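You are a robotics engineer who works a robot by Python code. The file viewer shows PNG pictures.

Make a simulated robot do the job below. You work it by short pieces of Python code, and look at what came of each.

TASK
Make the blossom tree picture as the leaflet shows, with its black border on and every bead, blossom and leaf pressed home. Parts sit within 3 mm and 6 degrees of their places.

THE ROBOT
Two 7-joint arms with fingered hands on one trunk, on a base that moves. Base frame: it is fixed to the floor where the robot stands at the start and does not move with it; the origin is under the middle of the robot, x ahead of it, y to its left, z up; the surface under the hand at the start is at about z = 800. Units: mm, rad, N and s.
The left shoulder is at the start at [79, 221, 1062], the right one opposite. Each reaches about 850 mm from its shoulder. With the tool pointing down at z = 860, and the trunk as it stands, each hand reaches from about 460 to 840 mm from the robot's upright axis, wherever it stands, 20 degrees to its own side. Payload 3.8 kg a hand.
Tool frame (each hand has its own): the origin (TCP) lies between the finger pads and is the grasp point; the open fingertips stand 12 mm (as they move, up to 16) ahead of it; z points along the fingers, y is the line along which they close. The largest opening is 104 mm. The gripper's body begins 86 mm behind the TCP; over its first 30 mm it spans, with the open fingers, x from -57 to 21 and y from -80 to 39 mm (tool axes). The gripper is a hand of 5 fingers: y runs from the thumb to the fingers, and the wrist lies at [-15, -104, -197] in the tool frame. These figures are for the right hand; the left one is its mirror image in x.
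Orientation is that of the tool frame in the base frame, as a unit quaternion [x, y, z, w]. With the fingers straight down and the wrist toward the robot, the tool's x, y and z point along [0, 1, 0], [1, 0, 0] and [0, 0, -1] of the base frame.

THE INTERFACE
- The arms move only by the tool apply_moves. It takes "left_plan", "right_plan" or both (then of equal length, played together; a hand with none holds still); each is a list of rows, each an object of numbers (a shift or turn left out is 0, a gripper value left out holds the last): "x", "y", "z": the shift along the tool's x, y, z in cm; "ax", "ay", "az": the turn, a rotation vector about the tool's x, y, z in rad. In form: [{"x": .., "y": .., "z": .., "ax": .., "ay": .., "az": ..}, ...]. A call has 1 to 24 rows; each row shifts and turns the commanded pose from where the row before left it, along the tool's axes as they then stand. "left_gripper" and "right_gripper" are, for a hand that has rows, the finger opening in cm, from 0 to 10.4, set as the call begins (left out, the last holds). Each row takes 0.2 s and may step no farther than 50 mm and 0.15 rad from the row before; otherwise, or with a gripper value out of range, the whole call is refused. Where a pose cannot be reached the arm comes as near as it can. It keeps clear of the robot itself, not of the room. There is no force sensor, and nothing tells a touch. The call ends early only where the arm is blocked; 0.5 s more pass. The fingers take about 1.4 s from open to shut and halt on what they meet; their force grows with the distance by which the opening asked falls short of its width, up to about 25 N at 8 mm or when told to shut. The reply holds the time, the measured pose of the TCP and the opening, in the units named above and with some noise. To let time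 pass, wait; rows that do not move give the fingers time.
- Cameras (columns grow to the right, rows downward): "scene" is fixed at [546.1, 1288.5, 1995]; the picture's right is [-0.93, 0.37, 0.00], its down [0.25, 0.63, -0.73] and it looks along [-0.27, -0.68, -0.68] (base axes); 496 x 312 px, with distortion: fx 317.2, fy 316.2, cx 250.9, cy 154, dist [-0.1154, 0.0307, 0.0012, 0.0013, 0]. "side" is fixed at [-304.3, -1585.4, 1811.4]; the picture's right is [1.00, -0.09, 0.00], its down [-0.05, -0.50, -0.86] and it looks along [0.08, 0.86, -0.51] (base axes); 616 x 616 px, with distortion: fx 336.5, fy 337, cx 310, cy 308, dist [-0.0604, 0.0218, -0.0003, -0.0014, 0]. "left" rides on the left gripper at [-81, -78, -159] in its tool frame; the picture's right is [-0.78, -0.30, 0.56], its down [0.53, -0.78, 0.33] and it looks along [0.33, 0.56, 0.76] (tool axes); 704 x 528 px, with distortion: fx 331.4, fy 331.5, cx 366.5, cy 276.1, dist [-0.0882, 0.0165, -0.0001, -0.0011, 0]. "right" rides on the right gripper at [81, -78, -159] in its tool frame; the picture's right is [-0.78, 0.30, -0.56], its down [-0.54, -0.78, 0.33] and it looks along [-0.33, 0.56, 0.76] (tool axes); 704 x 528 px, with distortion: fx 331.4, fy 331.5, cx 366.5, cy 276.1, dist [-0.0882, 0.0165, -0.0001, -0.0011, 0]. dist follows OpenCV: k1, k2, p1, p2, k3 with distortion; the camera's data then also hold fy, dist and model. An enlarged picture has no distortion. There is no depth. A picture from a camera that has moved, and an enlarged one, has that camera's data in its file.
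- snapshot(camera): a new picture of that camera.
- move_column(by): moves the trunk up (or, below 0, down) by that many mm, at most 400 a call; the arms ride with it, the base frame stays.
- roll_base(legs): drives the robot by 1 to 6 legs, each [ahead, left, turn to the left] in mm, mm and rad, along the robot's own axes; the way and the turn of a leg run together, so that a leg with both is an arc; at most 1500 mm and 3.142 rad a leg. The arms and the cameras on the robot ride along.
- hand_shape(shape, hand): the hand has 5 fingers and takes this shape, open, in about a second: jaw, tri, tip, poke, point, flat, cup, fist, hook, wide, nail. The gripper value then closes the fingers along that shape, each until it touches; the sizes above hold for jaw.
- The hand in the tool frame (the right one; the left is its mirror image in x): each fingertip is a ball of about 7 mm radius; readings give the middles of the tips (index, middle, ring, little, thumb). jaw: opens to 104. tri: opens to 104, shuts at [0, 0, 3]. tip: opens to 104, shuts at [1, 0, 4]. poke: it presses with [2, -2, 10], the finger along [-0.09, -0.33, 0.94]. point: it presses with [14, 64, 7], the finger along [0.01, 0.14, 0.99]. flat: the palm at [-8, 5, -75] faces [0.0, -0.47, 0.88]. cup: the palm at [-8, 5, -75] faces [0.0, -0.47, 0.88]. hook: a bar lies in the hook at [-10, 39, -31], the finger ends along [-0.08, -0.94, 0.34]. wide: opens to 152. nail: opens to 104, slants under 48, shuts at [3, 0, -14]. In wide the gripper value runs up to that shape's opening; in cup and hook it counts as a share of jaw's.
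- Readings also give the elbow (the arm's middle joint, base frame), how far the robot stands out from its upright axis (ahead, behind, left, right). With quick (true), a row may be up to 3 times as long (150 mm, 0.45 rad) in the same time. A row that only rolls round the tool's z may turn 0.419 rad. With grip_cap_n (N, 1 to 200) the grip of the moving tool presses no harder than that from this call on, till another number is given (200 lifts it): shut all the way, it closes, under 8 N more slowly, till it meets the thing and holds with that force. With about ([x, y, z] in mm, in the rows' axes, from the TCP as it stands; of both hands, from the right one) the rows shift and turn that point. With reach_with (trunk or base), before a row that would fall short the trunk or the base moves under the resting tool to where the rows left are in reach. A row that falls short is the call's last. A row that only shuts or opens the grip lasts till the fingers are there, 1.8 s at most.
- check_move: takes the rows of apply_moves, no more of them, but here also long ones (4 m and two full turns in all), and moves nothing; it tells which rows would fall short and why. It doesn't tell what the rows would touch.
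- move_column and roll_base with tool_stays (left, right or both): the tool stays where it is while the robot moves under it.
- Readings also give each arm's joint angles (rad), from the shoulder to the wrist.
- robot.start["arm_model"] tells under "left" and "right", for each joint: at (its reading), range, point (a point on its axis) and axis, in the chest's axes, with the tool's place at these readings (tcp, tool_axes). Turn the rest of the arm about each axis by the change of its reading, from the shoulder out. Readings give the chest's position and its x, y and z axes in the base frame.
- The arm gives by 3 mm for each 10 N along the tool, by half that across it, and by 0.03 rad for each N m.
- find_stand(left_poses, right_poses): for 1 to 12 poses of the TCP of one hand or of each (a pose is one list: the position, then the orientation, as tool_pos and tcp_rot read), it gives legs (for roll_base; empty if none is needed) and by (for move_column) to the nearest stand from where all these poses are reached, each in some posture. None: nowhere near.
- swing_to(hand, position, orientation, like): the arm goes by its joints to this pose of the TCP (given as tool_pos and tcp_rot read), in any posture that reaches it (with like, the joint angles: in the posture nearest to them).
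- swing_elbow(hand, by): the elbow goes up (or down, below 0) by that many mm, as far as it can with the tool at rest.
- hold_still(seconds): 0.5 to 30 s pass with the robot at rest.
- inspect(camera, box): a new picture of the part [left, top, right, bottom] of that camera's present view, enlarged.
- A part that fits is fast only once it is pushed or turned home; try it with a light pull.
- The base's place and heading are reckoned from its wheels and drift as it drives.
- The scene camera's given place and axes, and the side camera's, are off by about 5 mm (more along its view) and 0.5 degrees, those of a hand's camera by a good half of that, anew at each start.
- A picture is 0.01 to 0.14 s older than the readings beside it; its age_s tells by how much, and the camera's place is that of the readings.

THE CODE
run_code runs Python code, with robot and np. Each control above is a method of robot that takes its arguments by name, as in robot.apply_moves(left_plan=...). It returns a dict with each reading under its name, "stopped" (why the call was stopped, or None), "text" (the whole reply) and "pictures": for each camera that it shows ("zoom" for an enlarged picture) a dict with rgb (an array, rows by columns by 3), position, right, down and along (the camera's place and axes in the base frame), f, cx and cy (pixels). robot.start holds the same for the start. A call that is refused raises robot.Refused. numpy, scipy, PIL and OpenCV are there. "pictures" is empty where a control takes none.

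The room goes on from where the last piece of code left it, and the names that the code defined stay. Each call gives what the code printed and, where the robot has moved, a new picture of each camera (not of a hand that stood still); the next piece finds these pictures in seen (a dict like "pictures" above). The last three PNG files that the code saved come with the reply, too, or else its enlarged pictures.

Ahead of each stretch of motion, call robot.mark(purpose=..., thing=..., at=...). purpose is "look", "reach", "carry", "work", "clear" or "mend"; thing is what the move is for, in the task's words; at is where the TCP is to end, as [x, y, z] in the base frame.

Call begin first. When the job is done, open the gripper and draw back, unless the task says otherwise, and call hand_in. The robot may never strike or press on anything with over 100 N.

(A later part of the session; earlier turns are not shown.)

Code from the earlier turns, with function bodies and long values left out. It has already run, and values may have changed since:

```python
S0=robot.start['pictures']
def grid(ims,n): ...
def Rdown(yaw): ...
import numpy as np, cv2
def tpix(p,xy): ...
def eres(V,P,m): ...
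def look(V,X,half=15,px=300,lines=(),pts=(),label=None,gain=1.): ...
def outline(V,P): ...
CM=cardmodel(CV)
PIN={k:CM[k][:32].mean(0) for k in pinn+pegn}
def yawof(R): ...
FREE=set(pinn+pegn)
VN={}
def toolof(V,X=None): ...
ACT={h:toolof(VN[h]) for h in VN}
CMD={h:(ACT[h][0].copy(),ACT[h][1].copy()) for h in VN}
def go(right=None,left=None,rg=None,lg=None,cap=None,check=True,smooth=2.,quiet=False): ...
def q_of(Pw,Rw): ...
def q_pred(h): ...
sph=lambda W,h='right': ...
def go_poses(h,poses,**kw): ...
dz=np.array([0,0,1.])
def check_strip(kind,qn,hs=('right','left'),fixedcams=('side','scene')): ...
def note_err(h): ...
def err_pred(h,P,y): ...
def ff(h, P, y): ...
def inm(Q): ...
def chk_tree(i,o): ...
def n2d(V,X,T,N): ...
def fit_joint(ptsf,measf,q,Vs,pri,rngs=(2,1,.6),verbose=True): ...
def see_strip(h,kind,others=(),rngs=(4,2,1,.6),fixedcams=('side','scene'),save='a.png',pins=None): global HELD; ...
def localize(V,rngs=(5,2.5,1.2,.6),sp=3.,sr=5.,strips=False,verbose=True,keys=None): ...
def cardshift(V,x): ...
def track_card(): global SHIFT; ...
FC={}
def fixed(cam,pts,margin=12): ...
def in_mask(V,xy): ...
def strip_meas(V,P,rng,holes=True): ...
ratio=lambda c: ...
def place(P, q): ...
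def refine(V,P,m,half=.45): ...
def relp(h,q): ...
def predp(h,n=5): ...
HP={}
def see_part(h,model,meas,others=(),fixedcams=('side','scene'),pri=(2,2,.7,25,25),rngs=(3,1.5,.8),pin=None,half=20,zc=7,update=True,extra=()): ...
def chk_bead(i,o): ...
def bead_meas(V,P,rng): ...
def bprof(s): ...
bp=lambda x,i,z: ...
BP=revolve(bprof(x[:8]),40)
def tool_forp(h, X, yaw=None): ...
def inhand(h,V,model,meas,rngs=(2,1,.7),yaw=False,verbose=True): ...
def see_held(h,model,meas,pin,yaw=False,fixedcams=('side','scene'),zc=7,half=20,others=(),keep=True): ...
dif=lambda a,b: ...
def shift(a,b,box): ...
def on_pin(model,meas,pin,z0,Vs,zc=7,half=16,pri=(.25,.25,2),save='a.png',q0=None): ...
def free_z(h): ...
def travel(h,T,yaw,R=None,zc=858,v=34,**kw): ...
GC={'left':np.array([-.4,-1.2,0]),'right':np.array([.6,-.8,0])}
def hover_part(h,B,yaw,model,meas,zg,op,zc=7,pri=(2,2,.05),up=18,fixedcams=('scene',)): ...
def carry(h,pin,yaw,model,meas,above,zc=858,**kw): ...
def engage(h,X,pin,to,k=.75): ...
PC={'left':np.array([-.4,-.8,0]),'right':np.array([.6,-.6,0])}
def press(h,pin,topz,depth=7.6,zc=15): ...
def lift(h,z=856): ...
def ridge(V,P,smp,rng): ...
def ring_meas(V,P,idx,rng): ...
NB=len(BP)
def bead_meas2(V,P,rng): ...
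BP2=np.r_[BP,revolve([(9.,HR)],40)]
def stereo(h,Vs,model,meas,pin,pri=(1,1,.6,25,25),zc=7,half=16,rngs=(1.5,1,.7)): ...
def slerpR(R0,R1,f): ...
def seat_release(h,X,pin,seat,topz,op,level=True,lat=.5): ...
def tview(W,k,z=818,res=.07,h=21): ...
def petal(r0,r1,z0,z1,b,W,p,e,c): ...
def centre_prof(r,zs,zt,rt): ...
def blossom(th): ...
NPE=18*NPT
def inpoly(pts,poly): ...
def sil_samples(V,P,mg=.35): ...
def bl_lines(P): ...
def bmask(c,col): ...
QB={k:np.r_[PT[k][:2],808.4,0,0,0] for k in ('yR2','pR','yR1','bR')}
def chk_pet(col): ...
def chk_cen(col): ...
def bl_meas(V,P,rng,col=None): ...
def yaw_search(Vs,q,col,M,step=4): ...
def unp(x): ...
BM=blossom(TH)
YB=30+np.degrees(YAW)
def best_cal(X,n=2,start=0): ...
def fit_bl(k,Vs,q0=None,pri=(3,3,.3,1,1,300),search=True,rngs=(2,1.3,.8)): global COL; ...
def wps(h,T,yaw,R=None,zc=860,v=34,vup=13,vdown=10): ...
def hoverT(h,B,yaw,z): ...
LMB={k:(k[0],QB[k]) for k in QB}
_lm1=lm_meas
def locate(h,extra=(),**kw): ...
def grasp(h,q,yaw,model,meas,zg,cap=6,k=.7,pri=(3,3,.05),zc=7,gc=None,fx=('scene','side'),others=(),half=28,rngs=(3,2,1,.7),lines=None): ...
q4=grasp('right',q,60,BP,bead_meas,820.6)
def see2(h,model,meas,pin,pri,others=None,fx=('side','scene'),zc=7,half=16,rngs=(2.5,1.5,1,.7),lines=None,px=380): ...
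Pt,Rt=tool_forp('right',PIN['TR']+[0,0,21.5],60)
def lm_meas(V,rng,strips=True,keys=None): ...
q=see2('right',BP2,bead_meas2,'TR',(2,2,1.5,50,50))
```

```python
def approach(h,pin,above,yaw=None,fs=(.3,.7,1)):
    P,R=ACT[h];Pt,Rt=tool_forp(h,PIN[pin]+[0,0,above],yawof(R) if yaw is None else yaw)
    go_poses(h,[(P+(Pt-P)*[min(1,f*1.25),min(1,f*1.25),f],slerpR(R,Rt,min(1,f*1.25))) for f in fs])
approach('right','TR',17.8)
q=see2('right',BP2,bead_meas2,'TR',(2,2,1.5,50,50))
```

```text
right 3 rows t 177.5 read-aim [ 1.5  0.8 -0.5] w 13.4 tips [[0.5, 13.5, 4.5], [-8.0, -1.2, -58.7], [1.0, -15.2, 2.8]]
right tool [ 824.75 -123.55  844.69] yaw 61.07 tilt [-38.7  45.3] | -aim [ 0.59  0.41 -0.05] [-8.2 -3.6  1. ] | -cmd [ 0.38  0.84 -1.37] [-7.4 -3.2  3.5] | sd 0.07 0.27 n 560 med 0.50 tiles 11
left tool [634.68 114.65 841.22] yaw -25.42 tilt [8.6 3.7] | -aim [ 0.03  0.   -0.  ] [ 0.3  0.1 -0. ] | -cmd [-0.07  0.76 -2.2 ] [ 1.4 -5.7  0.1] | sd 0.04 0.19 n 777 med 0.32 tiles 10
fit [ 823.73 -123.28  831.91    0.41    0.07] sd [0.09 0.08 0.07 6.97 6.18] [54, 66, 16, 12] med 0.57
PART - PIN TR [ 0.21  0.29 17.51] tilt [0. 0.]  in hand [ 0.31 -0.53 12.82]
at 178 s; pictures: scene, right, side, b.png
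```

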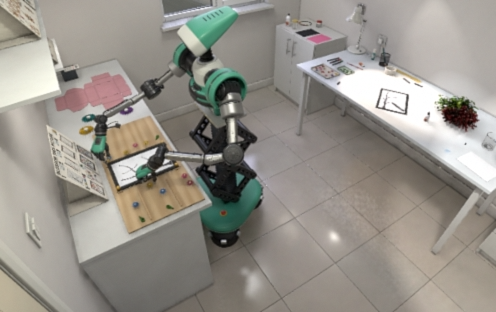

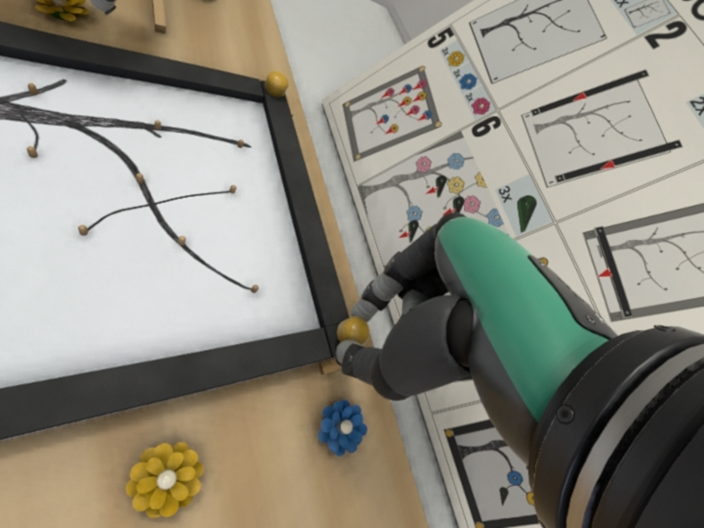

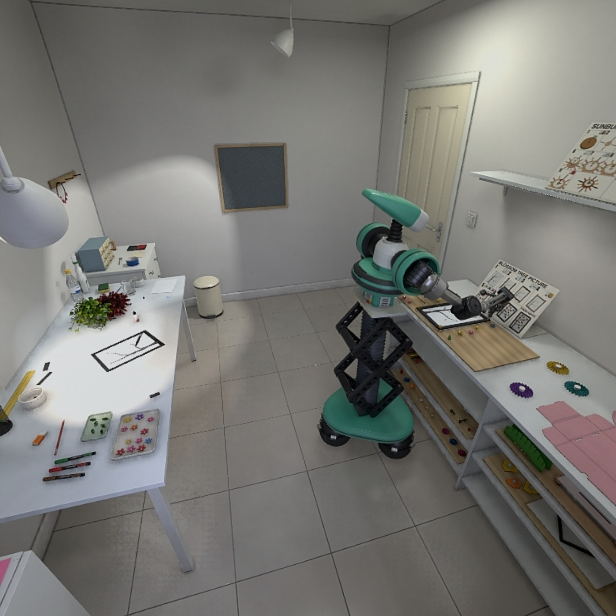

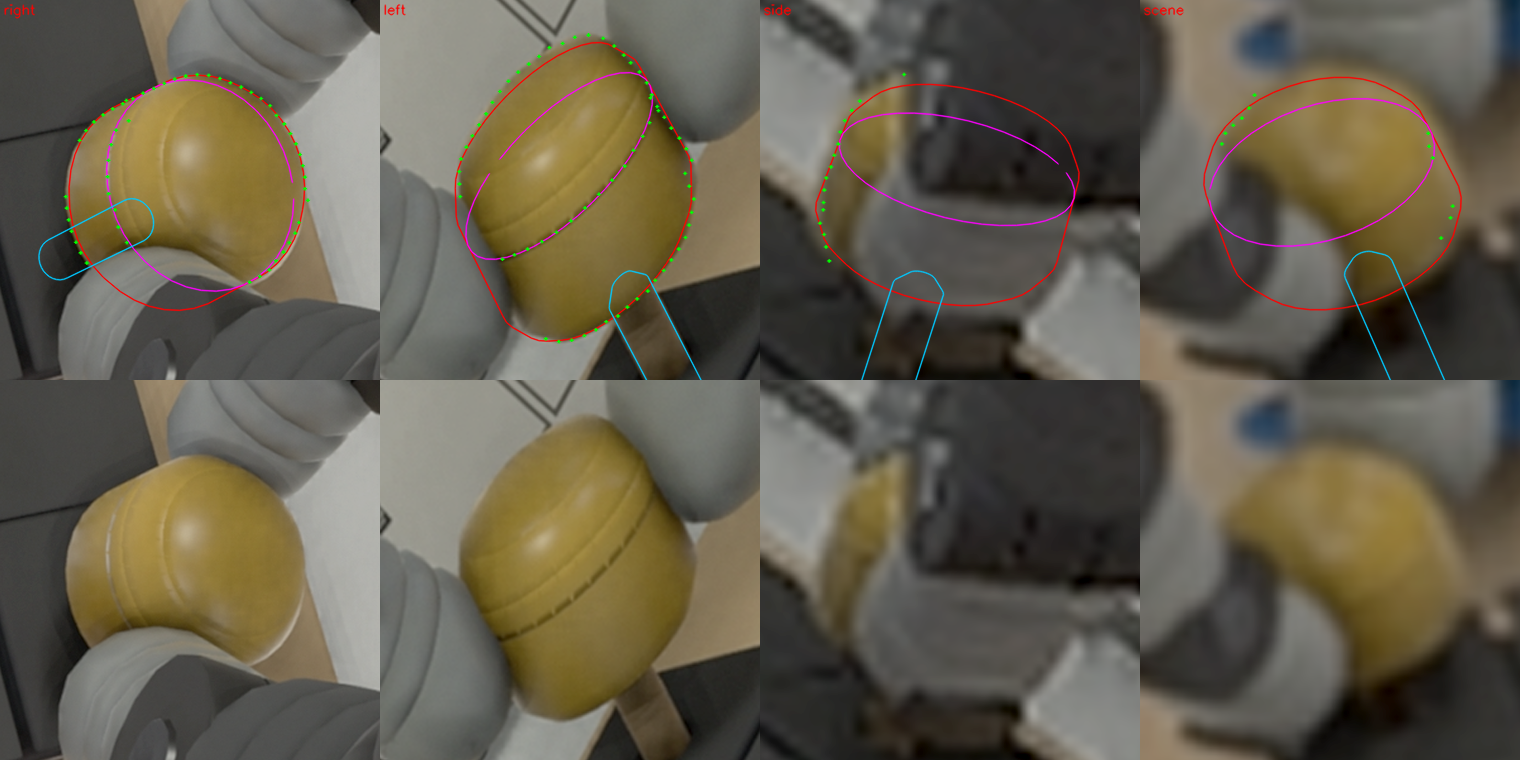

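```python
engage('right',q,'TR',12.0,k=.6)
q=see2('right',BP2,bead_meas2,'TR',(2,2,1.5,50,50))
```

```text
right 4 rows t 178.7 read-aim [-0.2  0.8 -1. ] w 13.3 tips [[0.5, 13.5, 4.5], [-8.0, -1.2, -58.7], [-0.8, -14.2, 3.4]]
right tool [ 824.72 -123.51  838.8 ] yaw 61.02 tilt [-46.6  48.5] | -aim [ 0.09  0.21 -0.39] [ 3.3  8.  -0.7] | -cmd [ 0.49  1.02 -1.74] [-4.3  4.7  2.8] | sd 0.07 0.28 n 537 med 0.41 tiles 10
left tool [634.73 114.55 841.23] yaw -25.43 tilt [8.7 3.7] | -aim [ 0.05 -0.11  0.01] [-0.1 -0.1 -0.2] | -cmd [-0.02  0.66 -2.19] [ 1.4 -5.8 -0.1] | sd 0.04 0.19 n 776 med 0.32 tiles 10
fit [ 823.8  -123.29  826.07   -1.13  -18.37] sd [0.09 0.08 0.08 6.75 6.56] [48, 59, 16, 18] med 0.52
PART - PIN TR [ 0.28  0.27 11.67] tilt [ -1. -18.]  in hand [ 0.09 -0.5  12.8 ]
at 179 s; pictures: scene, right, side, b.png
```

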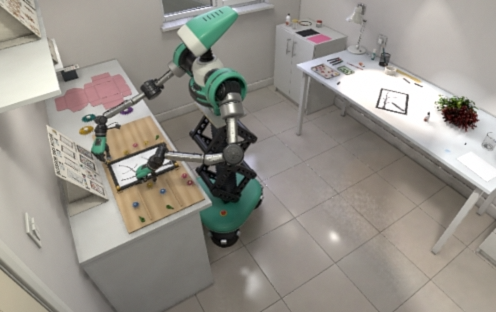

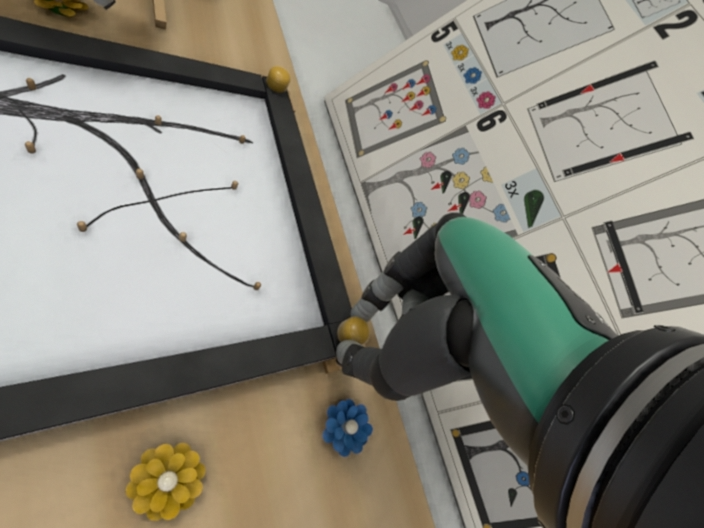

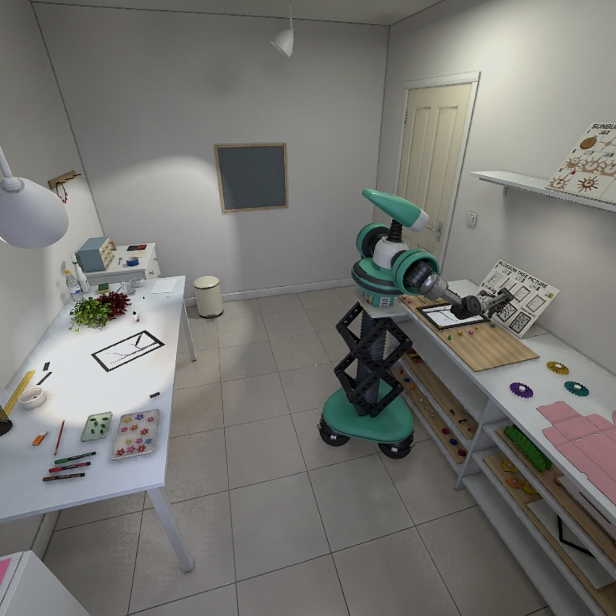

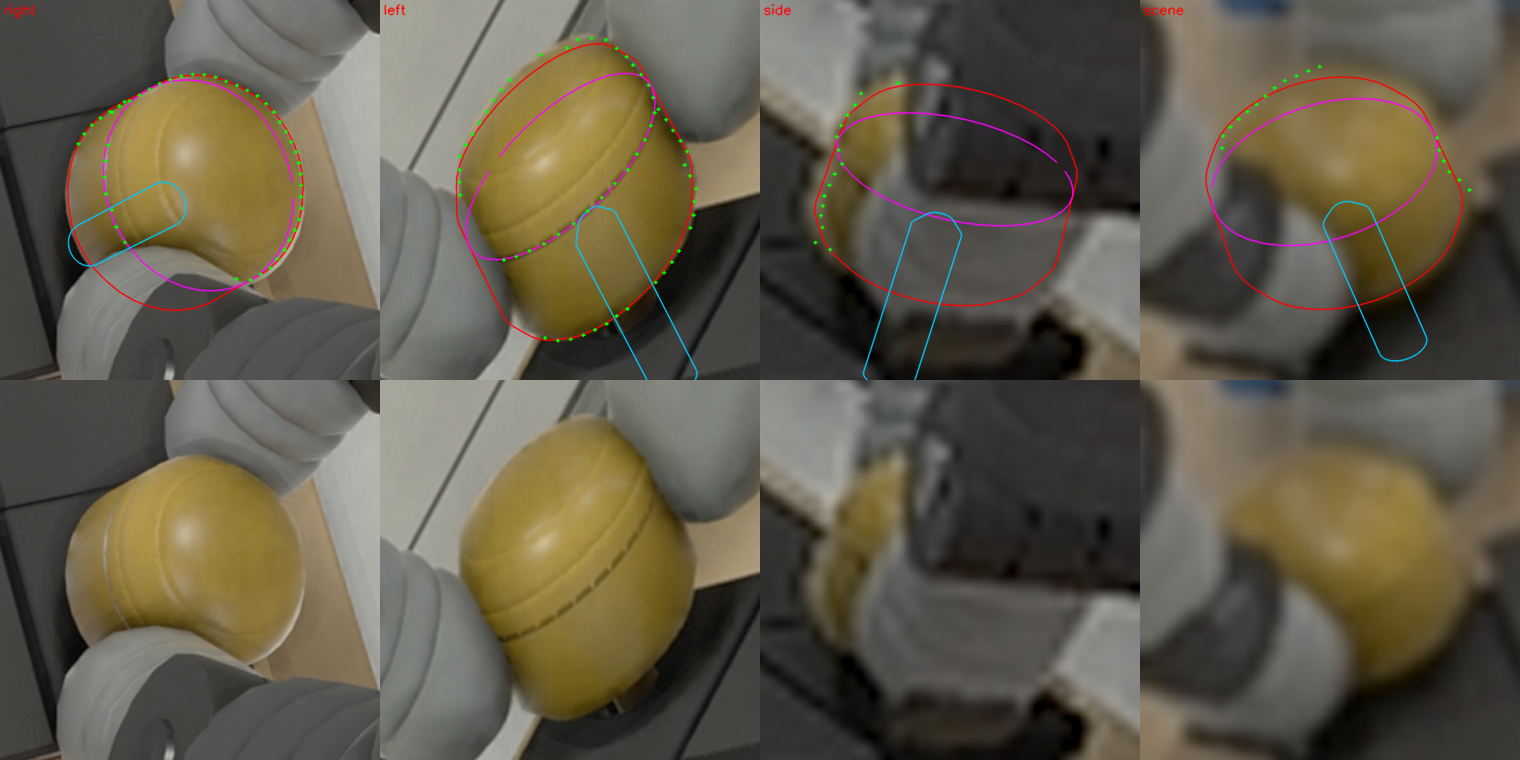

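```python
seat_release('right',q,'TR',7.8,836.8,26)
ONPIN=True
X0=PIN['TR']+[0,0,15]
VR=locate('right',[X0],cal=False);VL=locate('left',[X0],cal=False)
qq=on_pin(BP,bead_meas,'TR',822.2,[VR,VL,fixed('side',[X0]),fixed('scene',[X0])])
ONPIN=False
```

```text
right 2 rows t 179.4 read-aim [0.3 0.2 1.4] w 13.3 tips [[0.5, 13.5, 4.5], [-8.0, -1.2, -58.7], [-0.8, -14.2, 3.4]]
right 6 rows t 181.9 read-aim [ 0.2 -0.7  2.2] w 27.7 tips [[-1.1, 19.8, 4.0], [-8.5, -3.5, -47.9], [-0.1, -20.9, 2.9]]
right tool [ 824.71 -123.37  851.99] yaw 60.80 tilt [ 3.8 -1.4] | -aim [ 0.37 -0.04  0.49] [-1.4 -3.9 -3.8] | -cmd [ 0.92  1.03 -1.21] [-5.8  0.8 -1. ] | sd 0.07 0.28 n 569 med 0.55 tiles 11
left tool [634.73 114.6  841.21] yaw -25.43 tilt [8.5 3.6] | -aim [ 0.    0.05 -0.03] [-0.1  0.2 -0.1] | -cmd [-0.02  0.7  -2.22] [ 1.3 -5.6 -0.3] | sd 0.05 0.20 n 766 med 0.30 tiles 10
fit [ 823.29 -123.53  822.79] sd [0.08 0.05 0.11] [46, 33, 14, 21] med 0.73
on pin TR [-0.24  0.03  8.39]
at 182 s; pictures: scene, right, side, a.png
```

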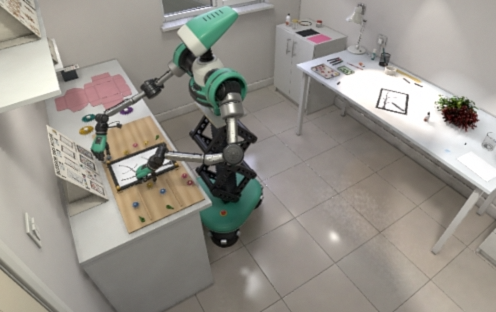

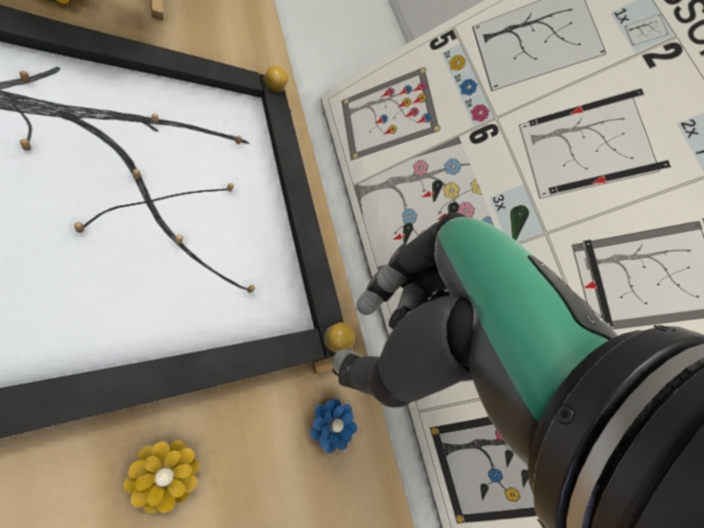

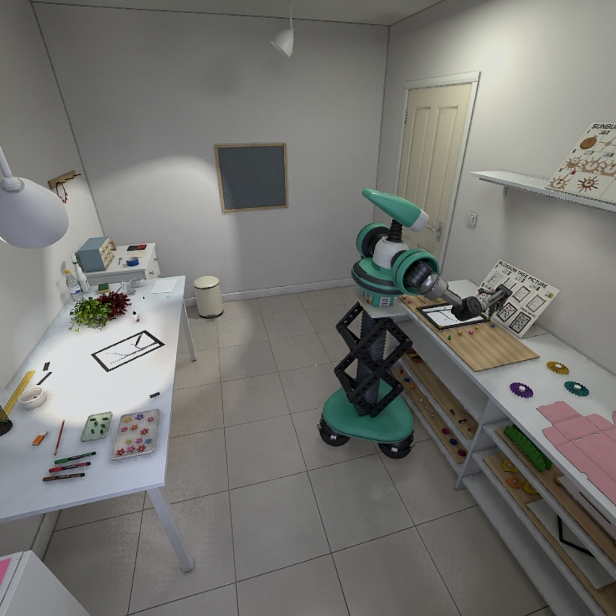

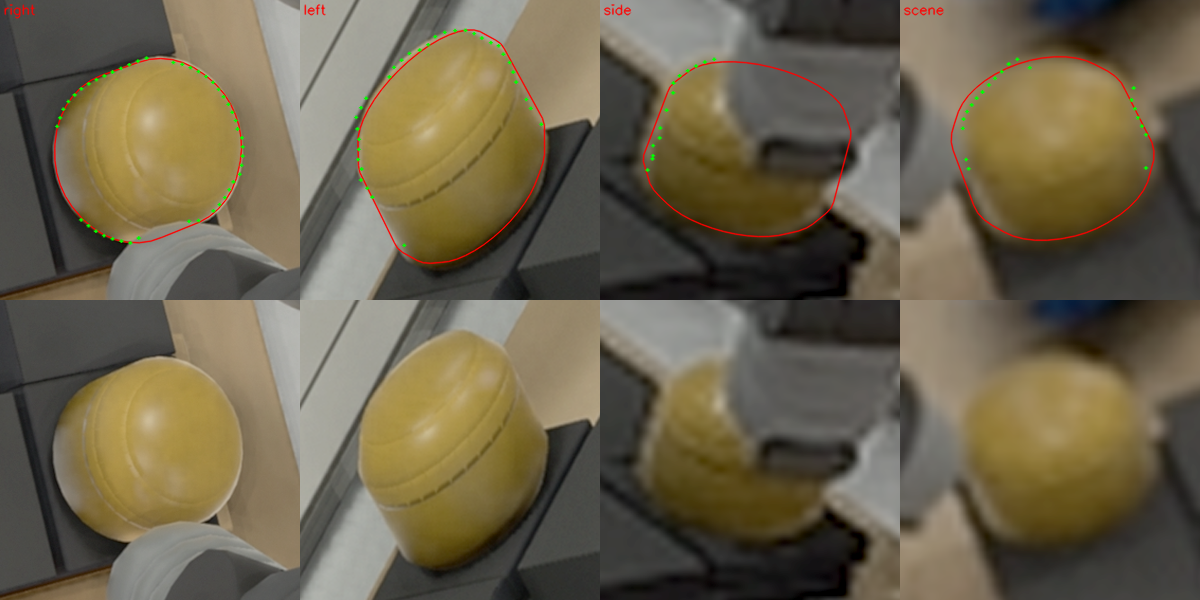

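```python
robot.mark(purpose="work",thing="press the far right bead home",at=[824,-123,846])
def press(h,pin,topz,depth=9.3,at=None,half=28):
    C=PIN[pin] if at is None else np.asarray(at,float)
    P,R=ACT[h];T=C-R@PC[h];T=P+(T-P)*.6;zc_=topz+10.6
    zs=[P[2]-.1,P[2]-.4,min(zc_+1,P[2]-.6),zc_-2,zc_-4.6,zc_-depth+1,zc_-depth]
    go_poses(h,[(np.r_[T[:2],z_],R) for z_ in zs],**{h+'_gripper':0,'grip_cap_n':12})
    aim=ACT[h][0].copy();ACT[h]=(np.r_[T[:2],zc_],R);X=np.r_[C[:2],topz]
    V=locate(h,[X],cal=False);F=(ACT[h][0][2]-aim[2])/.3;print('PRESS about %.0f N, tool z - top %.1f'%(F,ACT[h][0][2]-topz))
    o='left' if h=='right' else 'right'
    Vs=[V,locate(o,[X],cal=False)]+[fixed(c,[X]) for c in FC]
    grid([look(W,X-[0,0,3],half,380,gain=1.3,label=W.cam) for W in Vs],4).save('c.png')
    globals()['PRESSED']=ACT[h];ACT[h]=(aim,R);globals()['LV']=Vs;return F
F=press('right','TR',836.4,9.4)
FREE.discard('TR')
```

```text
right 7 rows t 184.8 read-aim [-0.3  1.1  9. ] w 0.0 tips [[2.1, 4.0, 3.3], [-9.5, -2.8, -54.9], [-0.2, -6.4, 3.1]]
right tool [ 824.81 -122.37  847.05] yaw 60.78 tilt [8.8 6.9] | -aim [0.32 0.98 0.05] [ 8.3 -4.9 -0.4] | -cmd [1.23 1.93 8.23] [ 2.5 -4.1 -1.4] | sd 0.07 0.27 n 569 med 0.50 tiles 11
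PRESS about 31 N, tool z - top 10.6
left tool [633.64 114.27 841.51] yaw -25.45 tilt [10.6  3. ] | -aim [-1.08 -0.32  0.3 ] [-0.6 -2.1 -0.3] | -cmd [-1.1   0.38 -1.91] [ 0.7 -7.7 -0.5] | sd 0.05 0.19 n 781 med 0.31 tiles 10
at 185 s; pictures: scene, right, side, c.png
```

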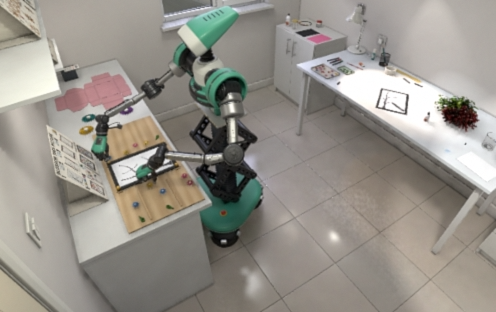

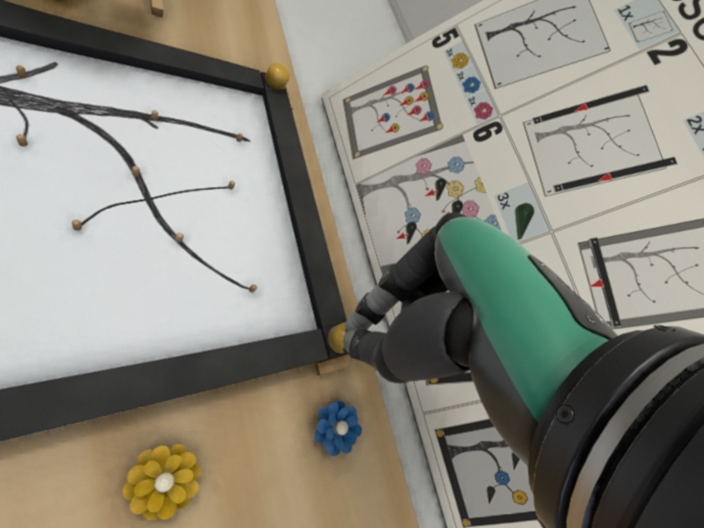

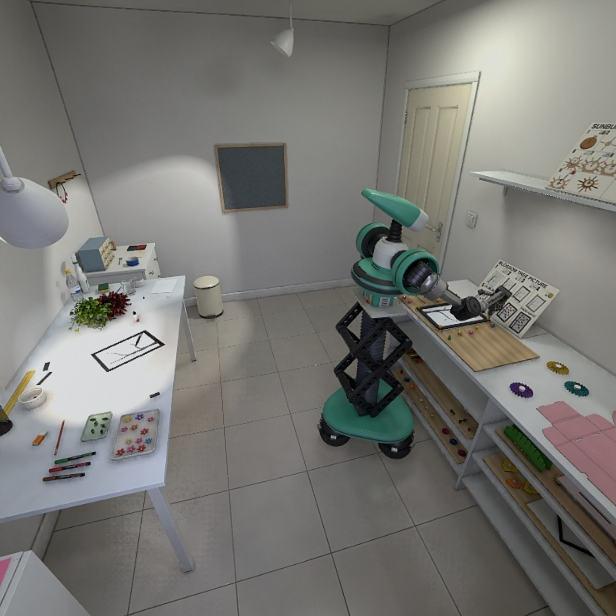

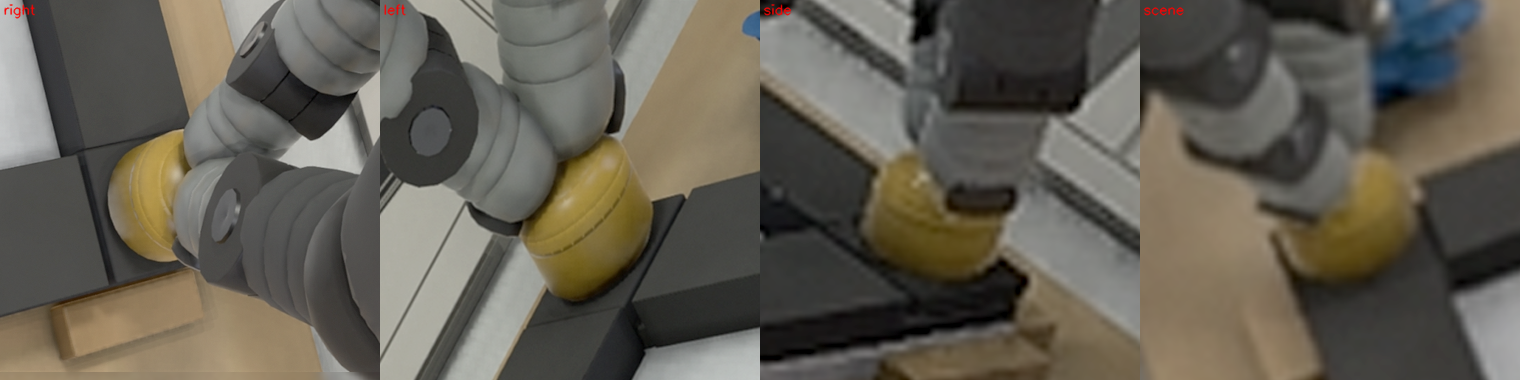

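```python
def cw(h,T,yaw,R=None,zc=860,v=34,vup=13,vdown=10,via=()):
    # waypoints in commanded space
    ACT[h]=CMD[h];P0,R0=CMD[h];Ta=np.asarray(T,float)-err_pred(h,T,yaw);w=[]
    if P0[2]<zc-3: w.append((np.r_[P0[:2],zc],yawof(R0),vup))
    return w+list(via)+[(np.r_[Ta[:2],max(zc,Ta[2]+1)],yaw,v),(Ta,yaw if R is None else R,vdown)]
def unload(h,up=14):
    P,R=ACT[h];go_poses(h,[(P+up*f*dz,R) for f in (.45,1)])
def bl_ln(W,P): return bl_lines(P)[:12]+[(outline(W,P[NPE:]),(255,255,255))]
ACT['left']=(np.array([634.73,114.6,841.21]),ACT['left'][1])
robot.mark(purpose="clear",thing="the far right bead",at=[824,-123,855])
unload('right',16)
robot.mark(purpose="reach",thing="the yellow blossom (left hand) and the pink blossom (right hand)",at=[634,114,821])
TR_=hoverT('right',QB['pR'],79.3,842)
G=hoverT('left',QB['yL'],-25.4,820.8);P,R=ACT['left'];Ga=G.copy();Ga[:2]=P[:2]+(G[:2]-P[:2])*.7
go(right=cw('right',TR_,79.3,zc=862,v=26),left=[(np.r_[Ga[:2],833],-25.4,3),(Ga,-25.4,3)],rg=45)
ACT['right']=(TR_,Rdown(79.3))
VR=locate('right',[PIN['TR']+[0,0,15]]);note_err('right')
VL=locate('left',[PIN['TR']+[0,0,15]],cal=False)
q,ms,Vs=fit_bl('yL',[VL,fixed('scene',[QB['yL'][:3]])],QB['yL'],search=False)
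print('in hand would be',relp('left',q)[0])
grid([look(W,q[:3]+[0,0,8],42,500,bl_ln(W,place(BM,q))+sph(W,'left'),[(m[4],(0,255,0))],gain=1.2) for W,m in zip(Vs,ms)],2).save('b.png')
ONPIN=True;qq=on_pin(BP,bead_meas,'TR',822.2,[VR,VL,fixed('side',[X0]),fixed('scene',[X0])]);ONPIN=False
```

```text
right 2 rows t 185.7 read-aim [-1.   0.6  0.3] w 0.0 tips [[1.7, 4.5, 4.9], [-8.2, -3.3, -52.5], [-1.4, -5.0, 3.2]]
right 12 rows t 188.5 read-aim [-0.4  0.9 -0.8] w 43.3 elbow [410.8, -542.6, 1047.6] tips [[0.2, 30.0, 4.2], [-8.1, -4.2, -47.4], [0.4, -30.0, 2.5]]
left 12 rows t 188.5 read-aim [-0.4 -1.1  0.9] w 44.4 elbow [232.7, 281.7, 1027.5] tips [[0.3, 29.8, 3.9], [7.7, -3.5, -47.1], [0.4, -29.8, 2.6]]
right tool [ 666.85 -228.69  842.93] yaw 79.10 tilt [-3.1  2.9] | -aim [-1.01  0.32  0.93] [ 2.9  3.2 -3.4] | -cmd [-0.96  0.99 -0.34] [ 2.9  3.2 -3.4] | sd 0.06 0.18 n 811 med 0.27 tiles 10
left tool [635.13 114.59 820.96] yaw -25.46 tilt [2.3 0.2] | -aim [0.39 0.17 0.16] [ 0.2 -2.3 -1. ] | -cmd [ 0.53  0.89 -2.05] [  0.9 -10.   -1.6] | sd 0.04 0.21 n 750 med 0.35 tiles 10
fit [633.38 114.84 808.57  -0.05   0.09  32.04] sd [0.12 0.06 0.16 0.99 0.99 5.6 ] [110, 90] med 0.44
in hand would be [-0.55 -1.72 12.39]
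fit [ 823.12 -123.44  823.53] sd [0.15 0.13 0.12] [0, 22, 16, 30] med 0.54
on pin TR [-0.4   0.13  9.13]
at 189 s; pictures: scene, right, left, side, b.png, a.png
```

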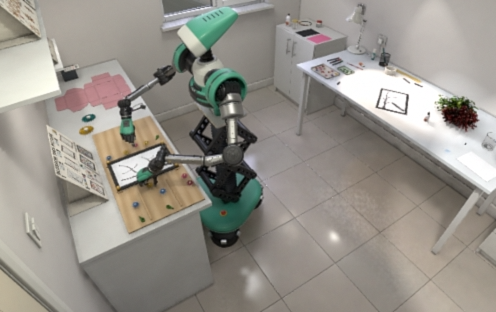

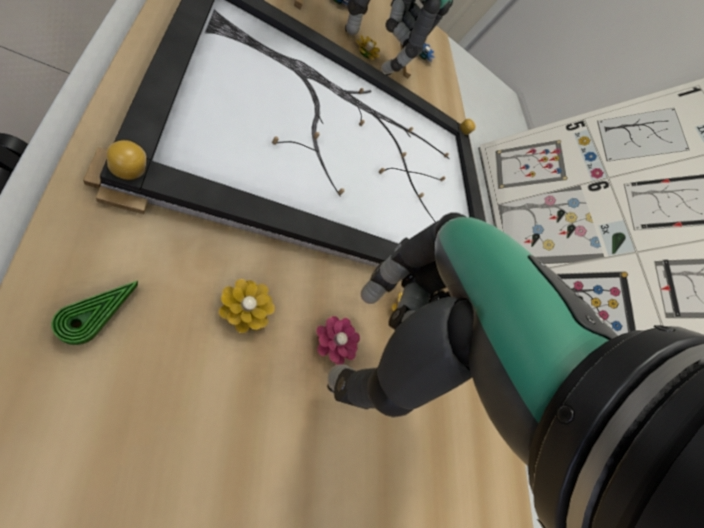

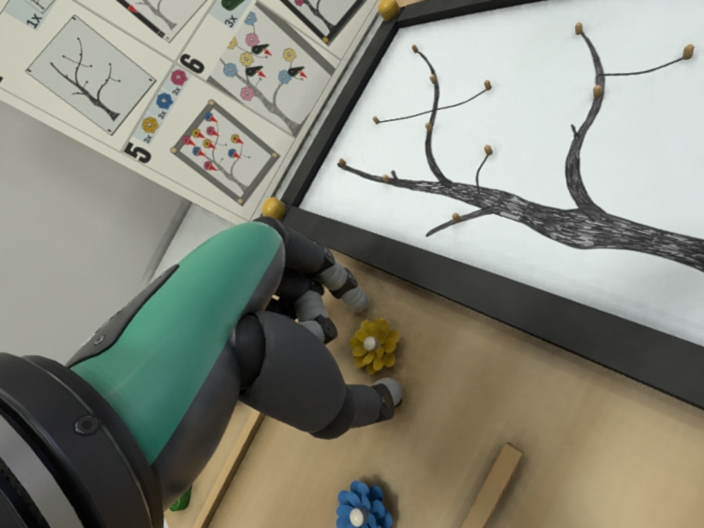

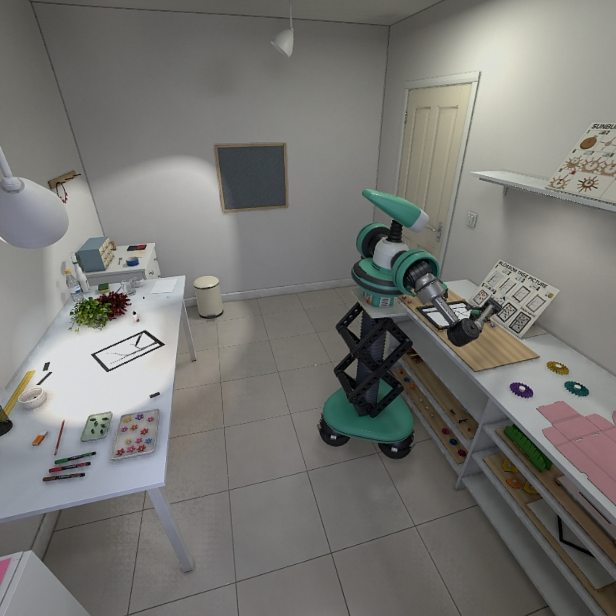

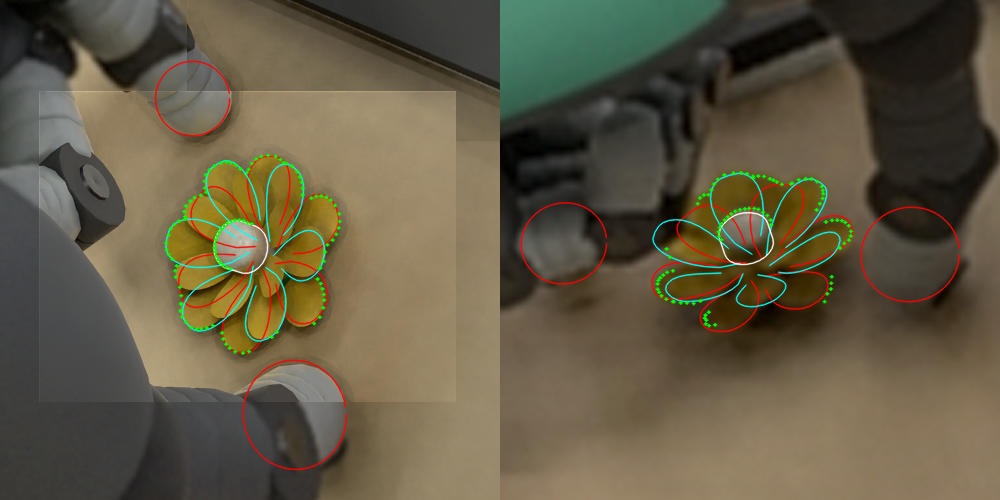

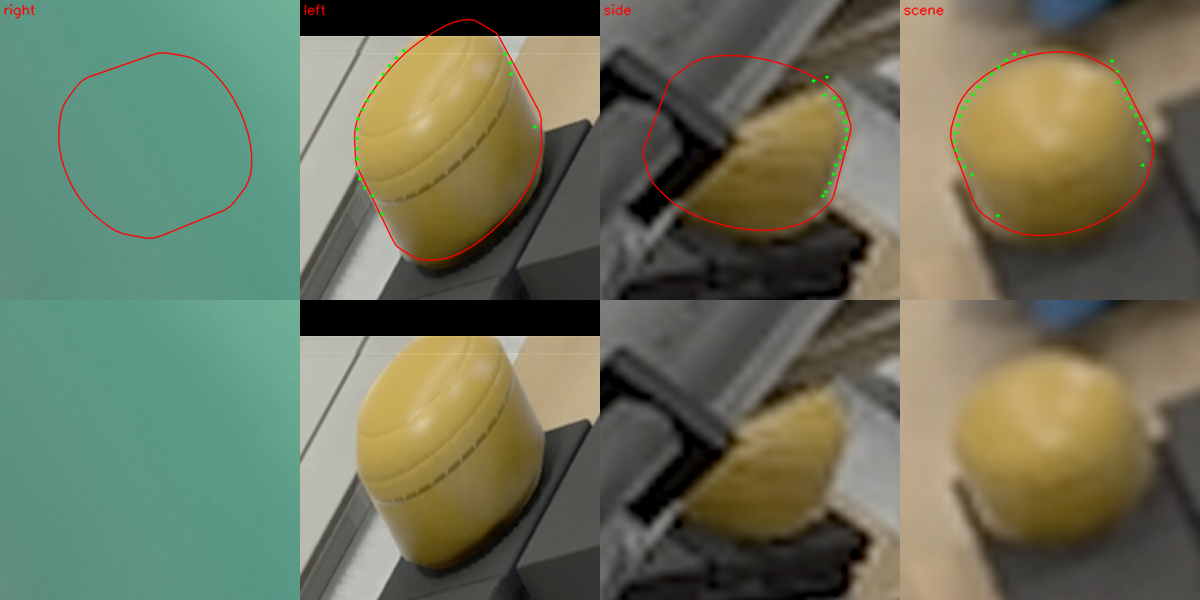

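```python
QB['yL']=q.copy();LMB.pop('yL');COL='y'
go(left=[],lg=0,cap=6)
X=q[:3]+[0,0,8];VL=locate('left',[X],cal=False);VR=locate('right',[X],cal=False)
q2,ms,Vs=fit_joint(lambda q:place(BM,q),bl_meas,q,[VL,VR,fixed('scene',[X])],(3,3,1,60,60,150),(3,2,1.2,.8));ACT['left']=toolof(Vs[0]);HP['left']=relp('left',q2);print('in hand',HP['left'][0],'moved',q2-q)
grid([look(W,q2[:3]+[0,0,8],36,500,bl_ln(W,place(BM,q2))+sph(W,'left'),[(m[4],(0,255,0))],gain=1.3) for W,m in zip(Vs,ms)]+[look(W,q2[:3]+[0,0,8],36,500,gain=1.3) for W in Vs],3).save('b.png')
```

```text
left 1 rows t 190.0 read-aim [-0.8 -1.   0.6] w 28.1 elbow [232.7, 281.7, 1027.5] tips [[0.2, 20.6, 3.9], [6.8, -3.5, -51.5], [0.2, -19.8, 1.9]]
left tool [635.15 114.73 820.82] yaw -25.46 tilt [1.9 0.3] | -aim [ 0.02  0.14 -0.14] [0.1 0.4 0.1] | -cmd [ 0.55  1.03 -2.19] [ 1.  -9.6 -1.5] | sd 0.05 0.21 n 750 med 0.32 tiles 9
right tool [ 667.01 -228.56  843.09] yaw 79.10 tilt [-3.1  2.7] | -aim [0.16 0.13 0.16] [-0.2 -0.  -0.1] | -cmd [-0.8   1.13 -0.18] [ 2.7  3.1 -3.5] | sd 0.06 0.18 n 805 med 0.28 tiles 9
fit [634.63 113.64 809.58   1.65  13.69  63.13] sd [0.08 0.08 0.07 5.86 5.08 5.43] [104, 77, 44] med 0.47
in hand [-1.22 -0.01 11.23] moved [ 1.25 -1.2   1.02  1.7  13.59 31.08]
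at 190 s; pictures: scene, left, side, b.png
```

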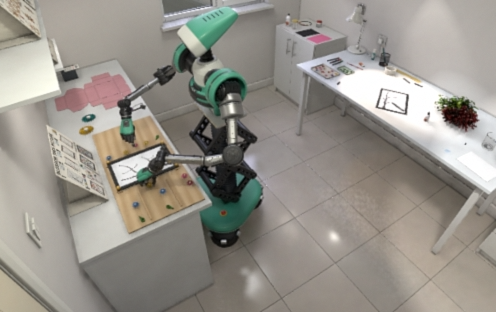

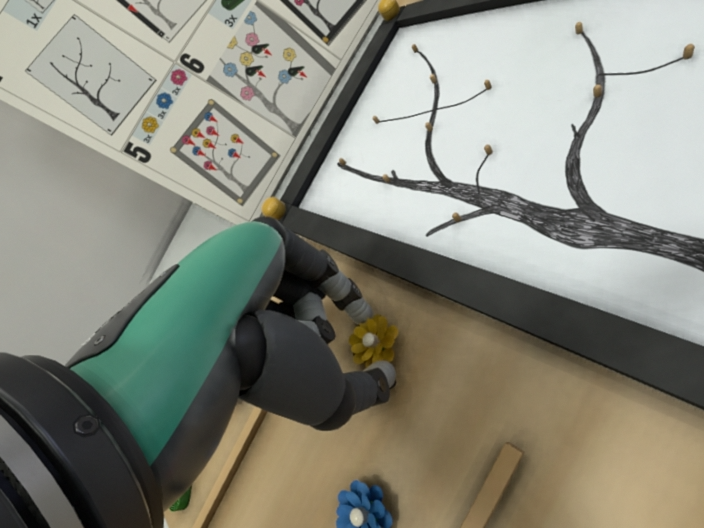

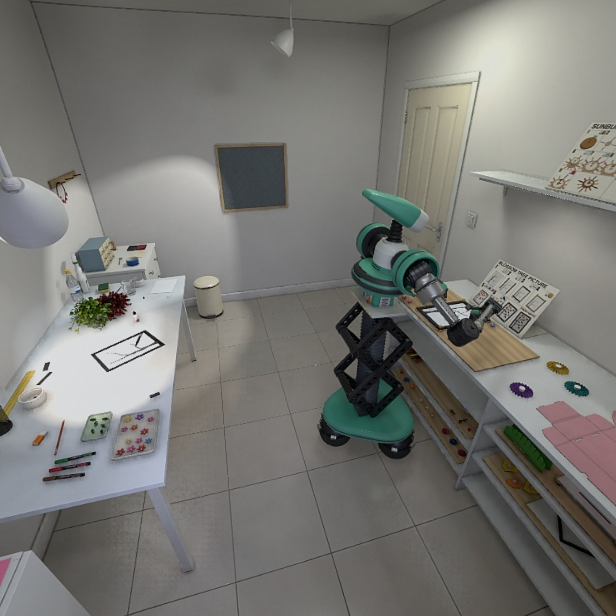

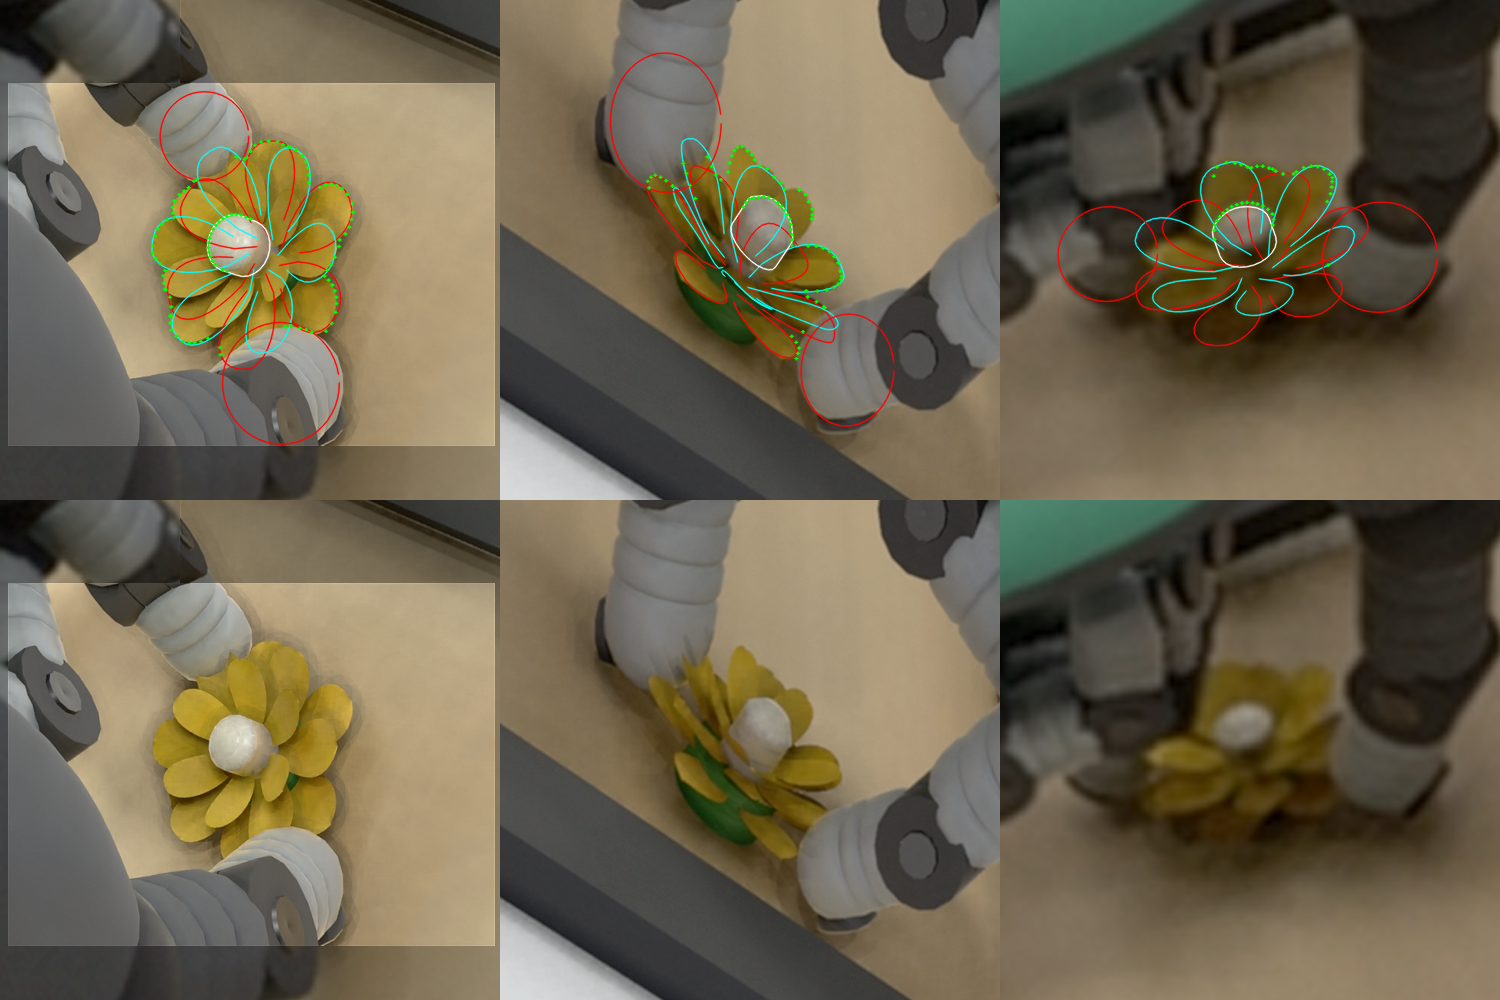

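```python
def psi_for(h,nom,target=None,per=60):
    target=YB if target is None else target
    y=np.degrees(predp(h,6)[5]*1e-3);p=yawof(ACT[h][1])+target-y
    return nom+((p-nom+per/2)%per-per/2)
def seeB(h,pin,**kw):
    q=see2(h,BM,bl_meas,pin,(1.5,1.5,1.2,45,45,80),zc=6,half=24,lines=bl_ln,px=420,**kw);print('turn off by %.1f'%((np.degrees(q[5]*1e-3)-YB+30)%60-30));return q
def carryB(h,pin,nom,above=9.5,other=None,zc=852):
    psi=psi_for(h,nom);Pt,Rt=tool_forp(h,PIN[pin]+[0,0,above],psi);print('psi',psi)
    robot.mark(purpose="carry",thing="blossom onto its peg",at=[round(float(v)) for v in Pt-[0,0,above]])
    go(**{h:cw(h,Pt,psi,Rt,zc=zc,v=30,vup=11,vdown=7)},**(other or {}));ACT[h]=(Pt,Rt)
carryB('left','g5',10)
q=seeB('left','g5');note_err('left')
```

```text
psi 11.142657813198774
left 12 rows t 192.9 read-aim [-0.4 -0.9 -0.6] w 26.9 elbow [317.8, 152.5, 979.7] tips [[-0.2, 18.4, 2.5], [7.8, -3.5, -59.0], [0.2, -20.9, 3.3]]
left tool [699.1  -21.78 835.88] yaw 10.82 tilt [16.7  8.4] | -aim [-0.45 -0.17  0.74] [ 0.3 -3.3 -5.7] | -cmd [-0.15 -0.37 -0.99] [ 0.3 -3.3 -5.6] | sd 0.06 0.32 n 470 med 0.45 tiles 11
right tool [ 667.04 -228.65  843.08] yaw 79.09 tilt [-3.   2.5] | -aim [ 0.03 -0.09 -0.02] [-0.2 -0.1 -0.1] | -cmd [-0.77  1.03 -0.2 ] [ 2.5  3.1 -3.6] | sd 0.06 0.19 n 680 med 0.27 tiles 10
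fit [698.48 -22.42 824.46  12.62 -19.37 663.51] sd [0.08 0.11 0.09 4.86 5.77 5.14] [99, 97, 75, 35] med 0.47
PART - PIN g5 [-1.44  0.3  10.06] tilt [ 13. -19.] yaw 38.0 in hand [-0.57 -0.93 11.41]
turn off by -2.2
at 193 s; pictures: scene, left, side, b.png
```

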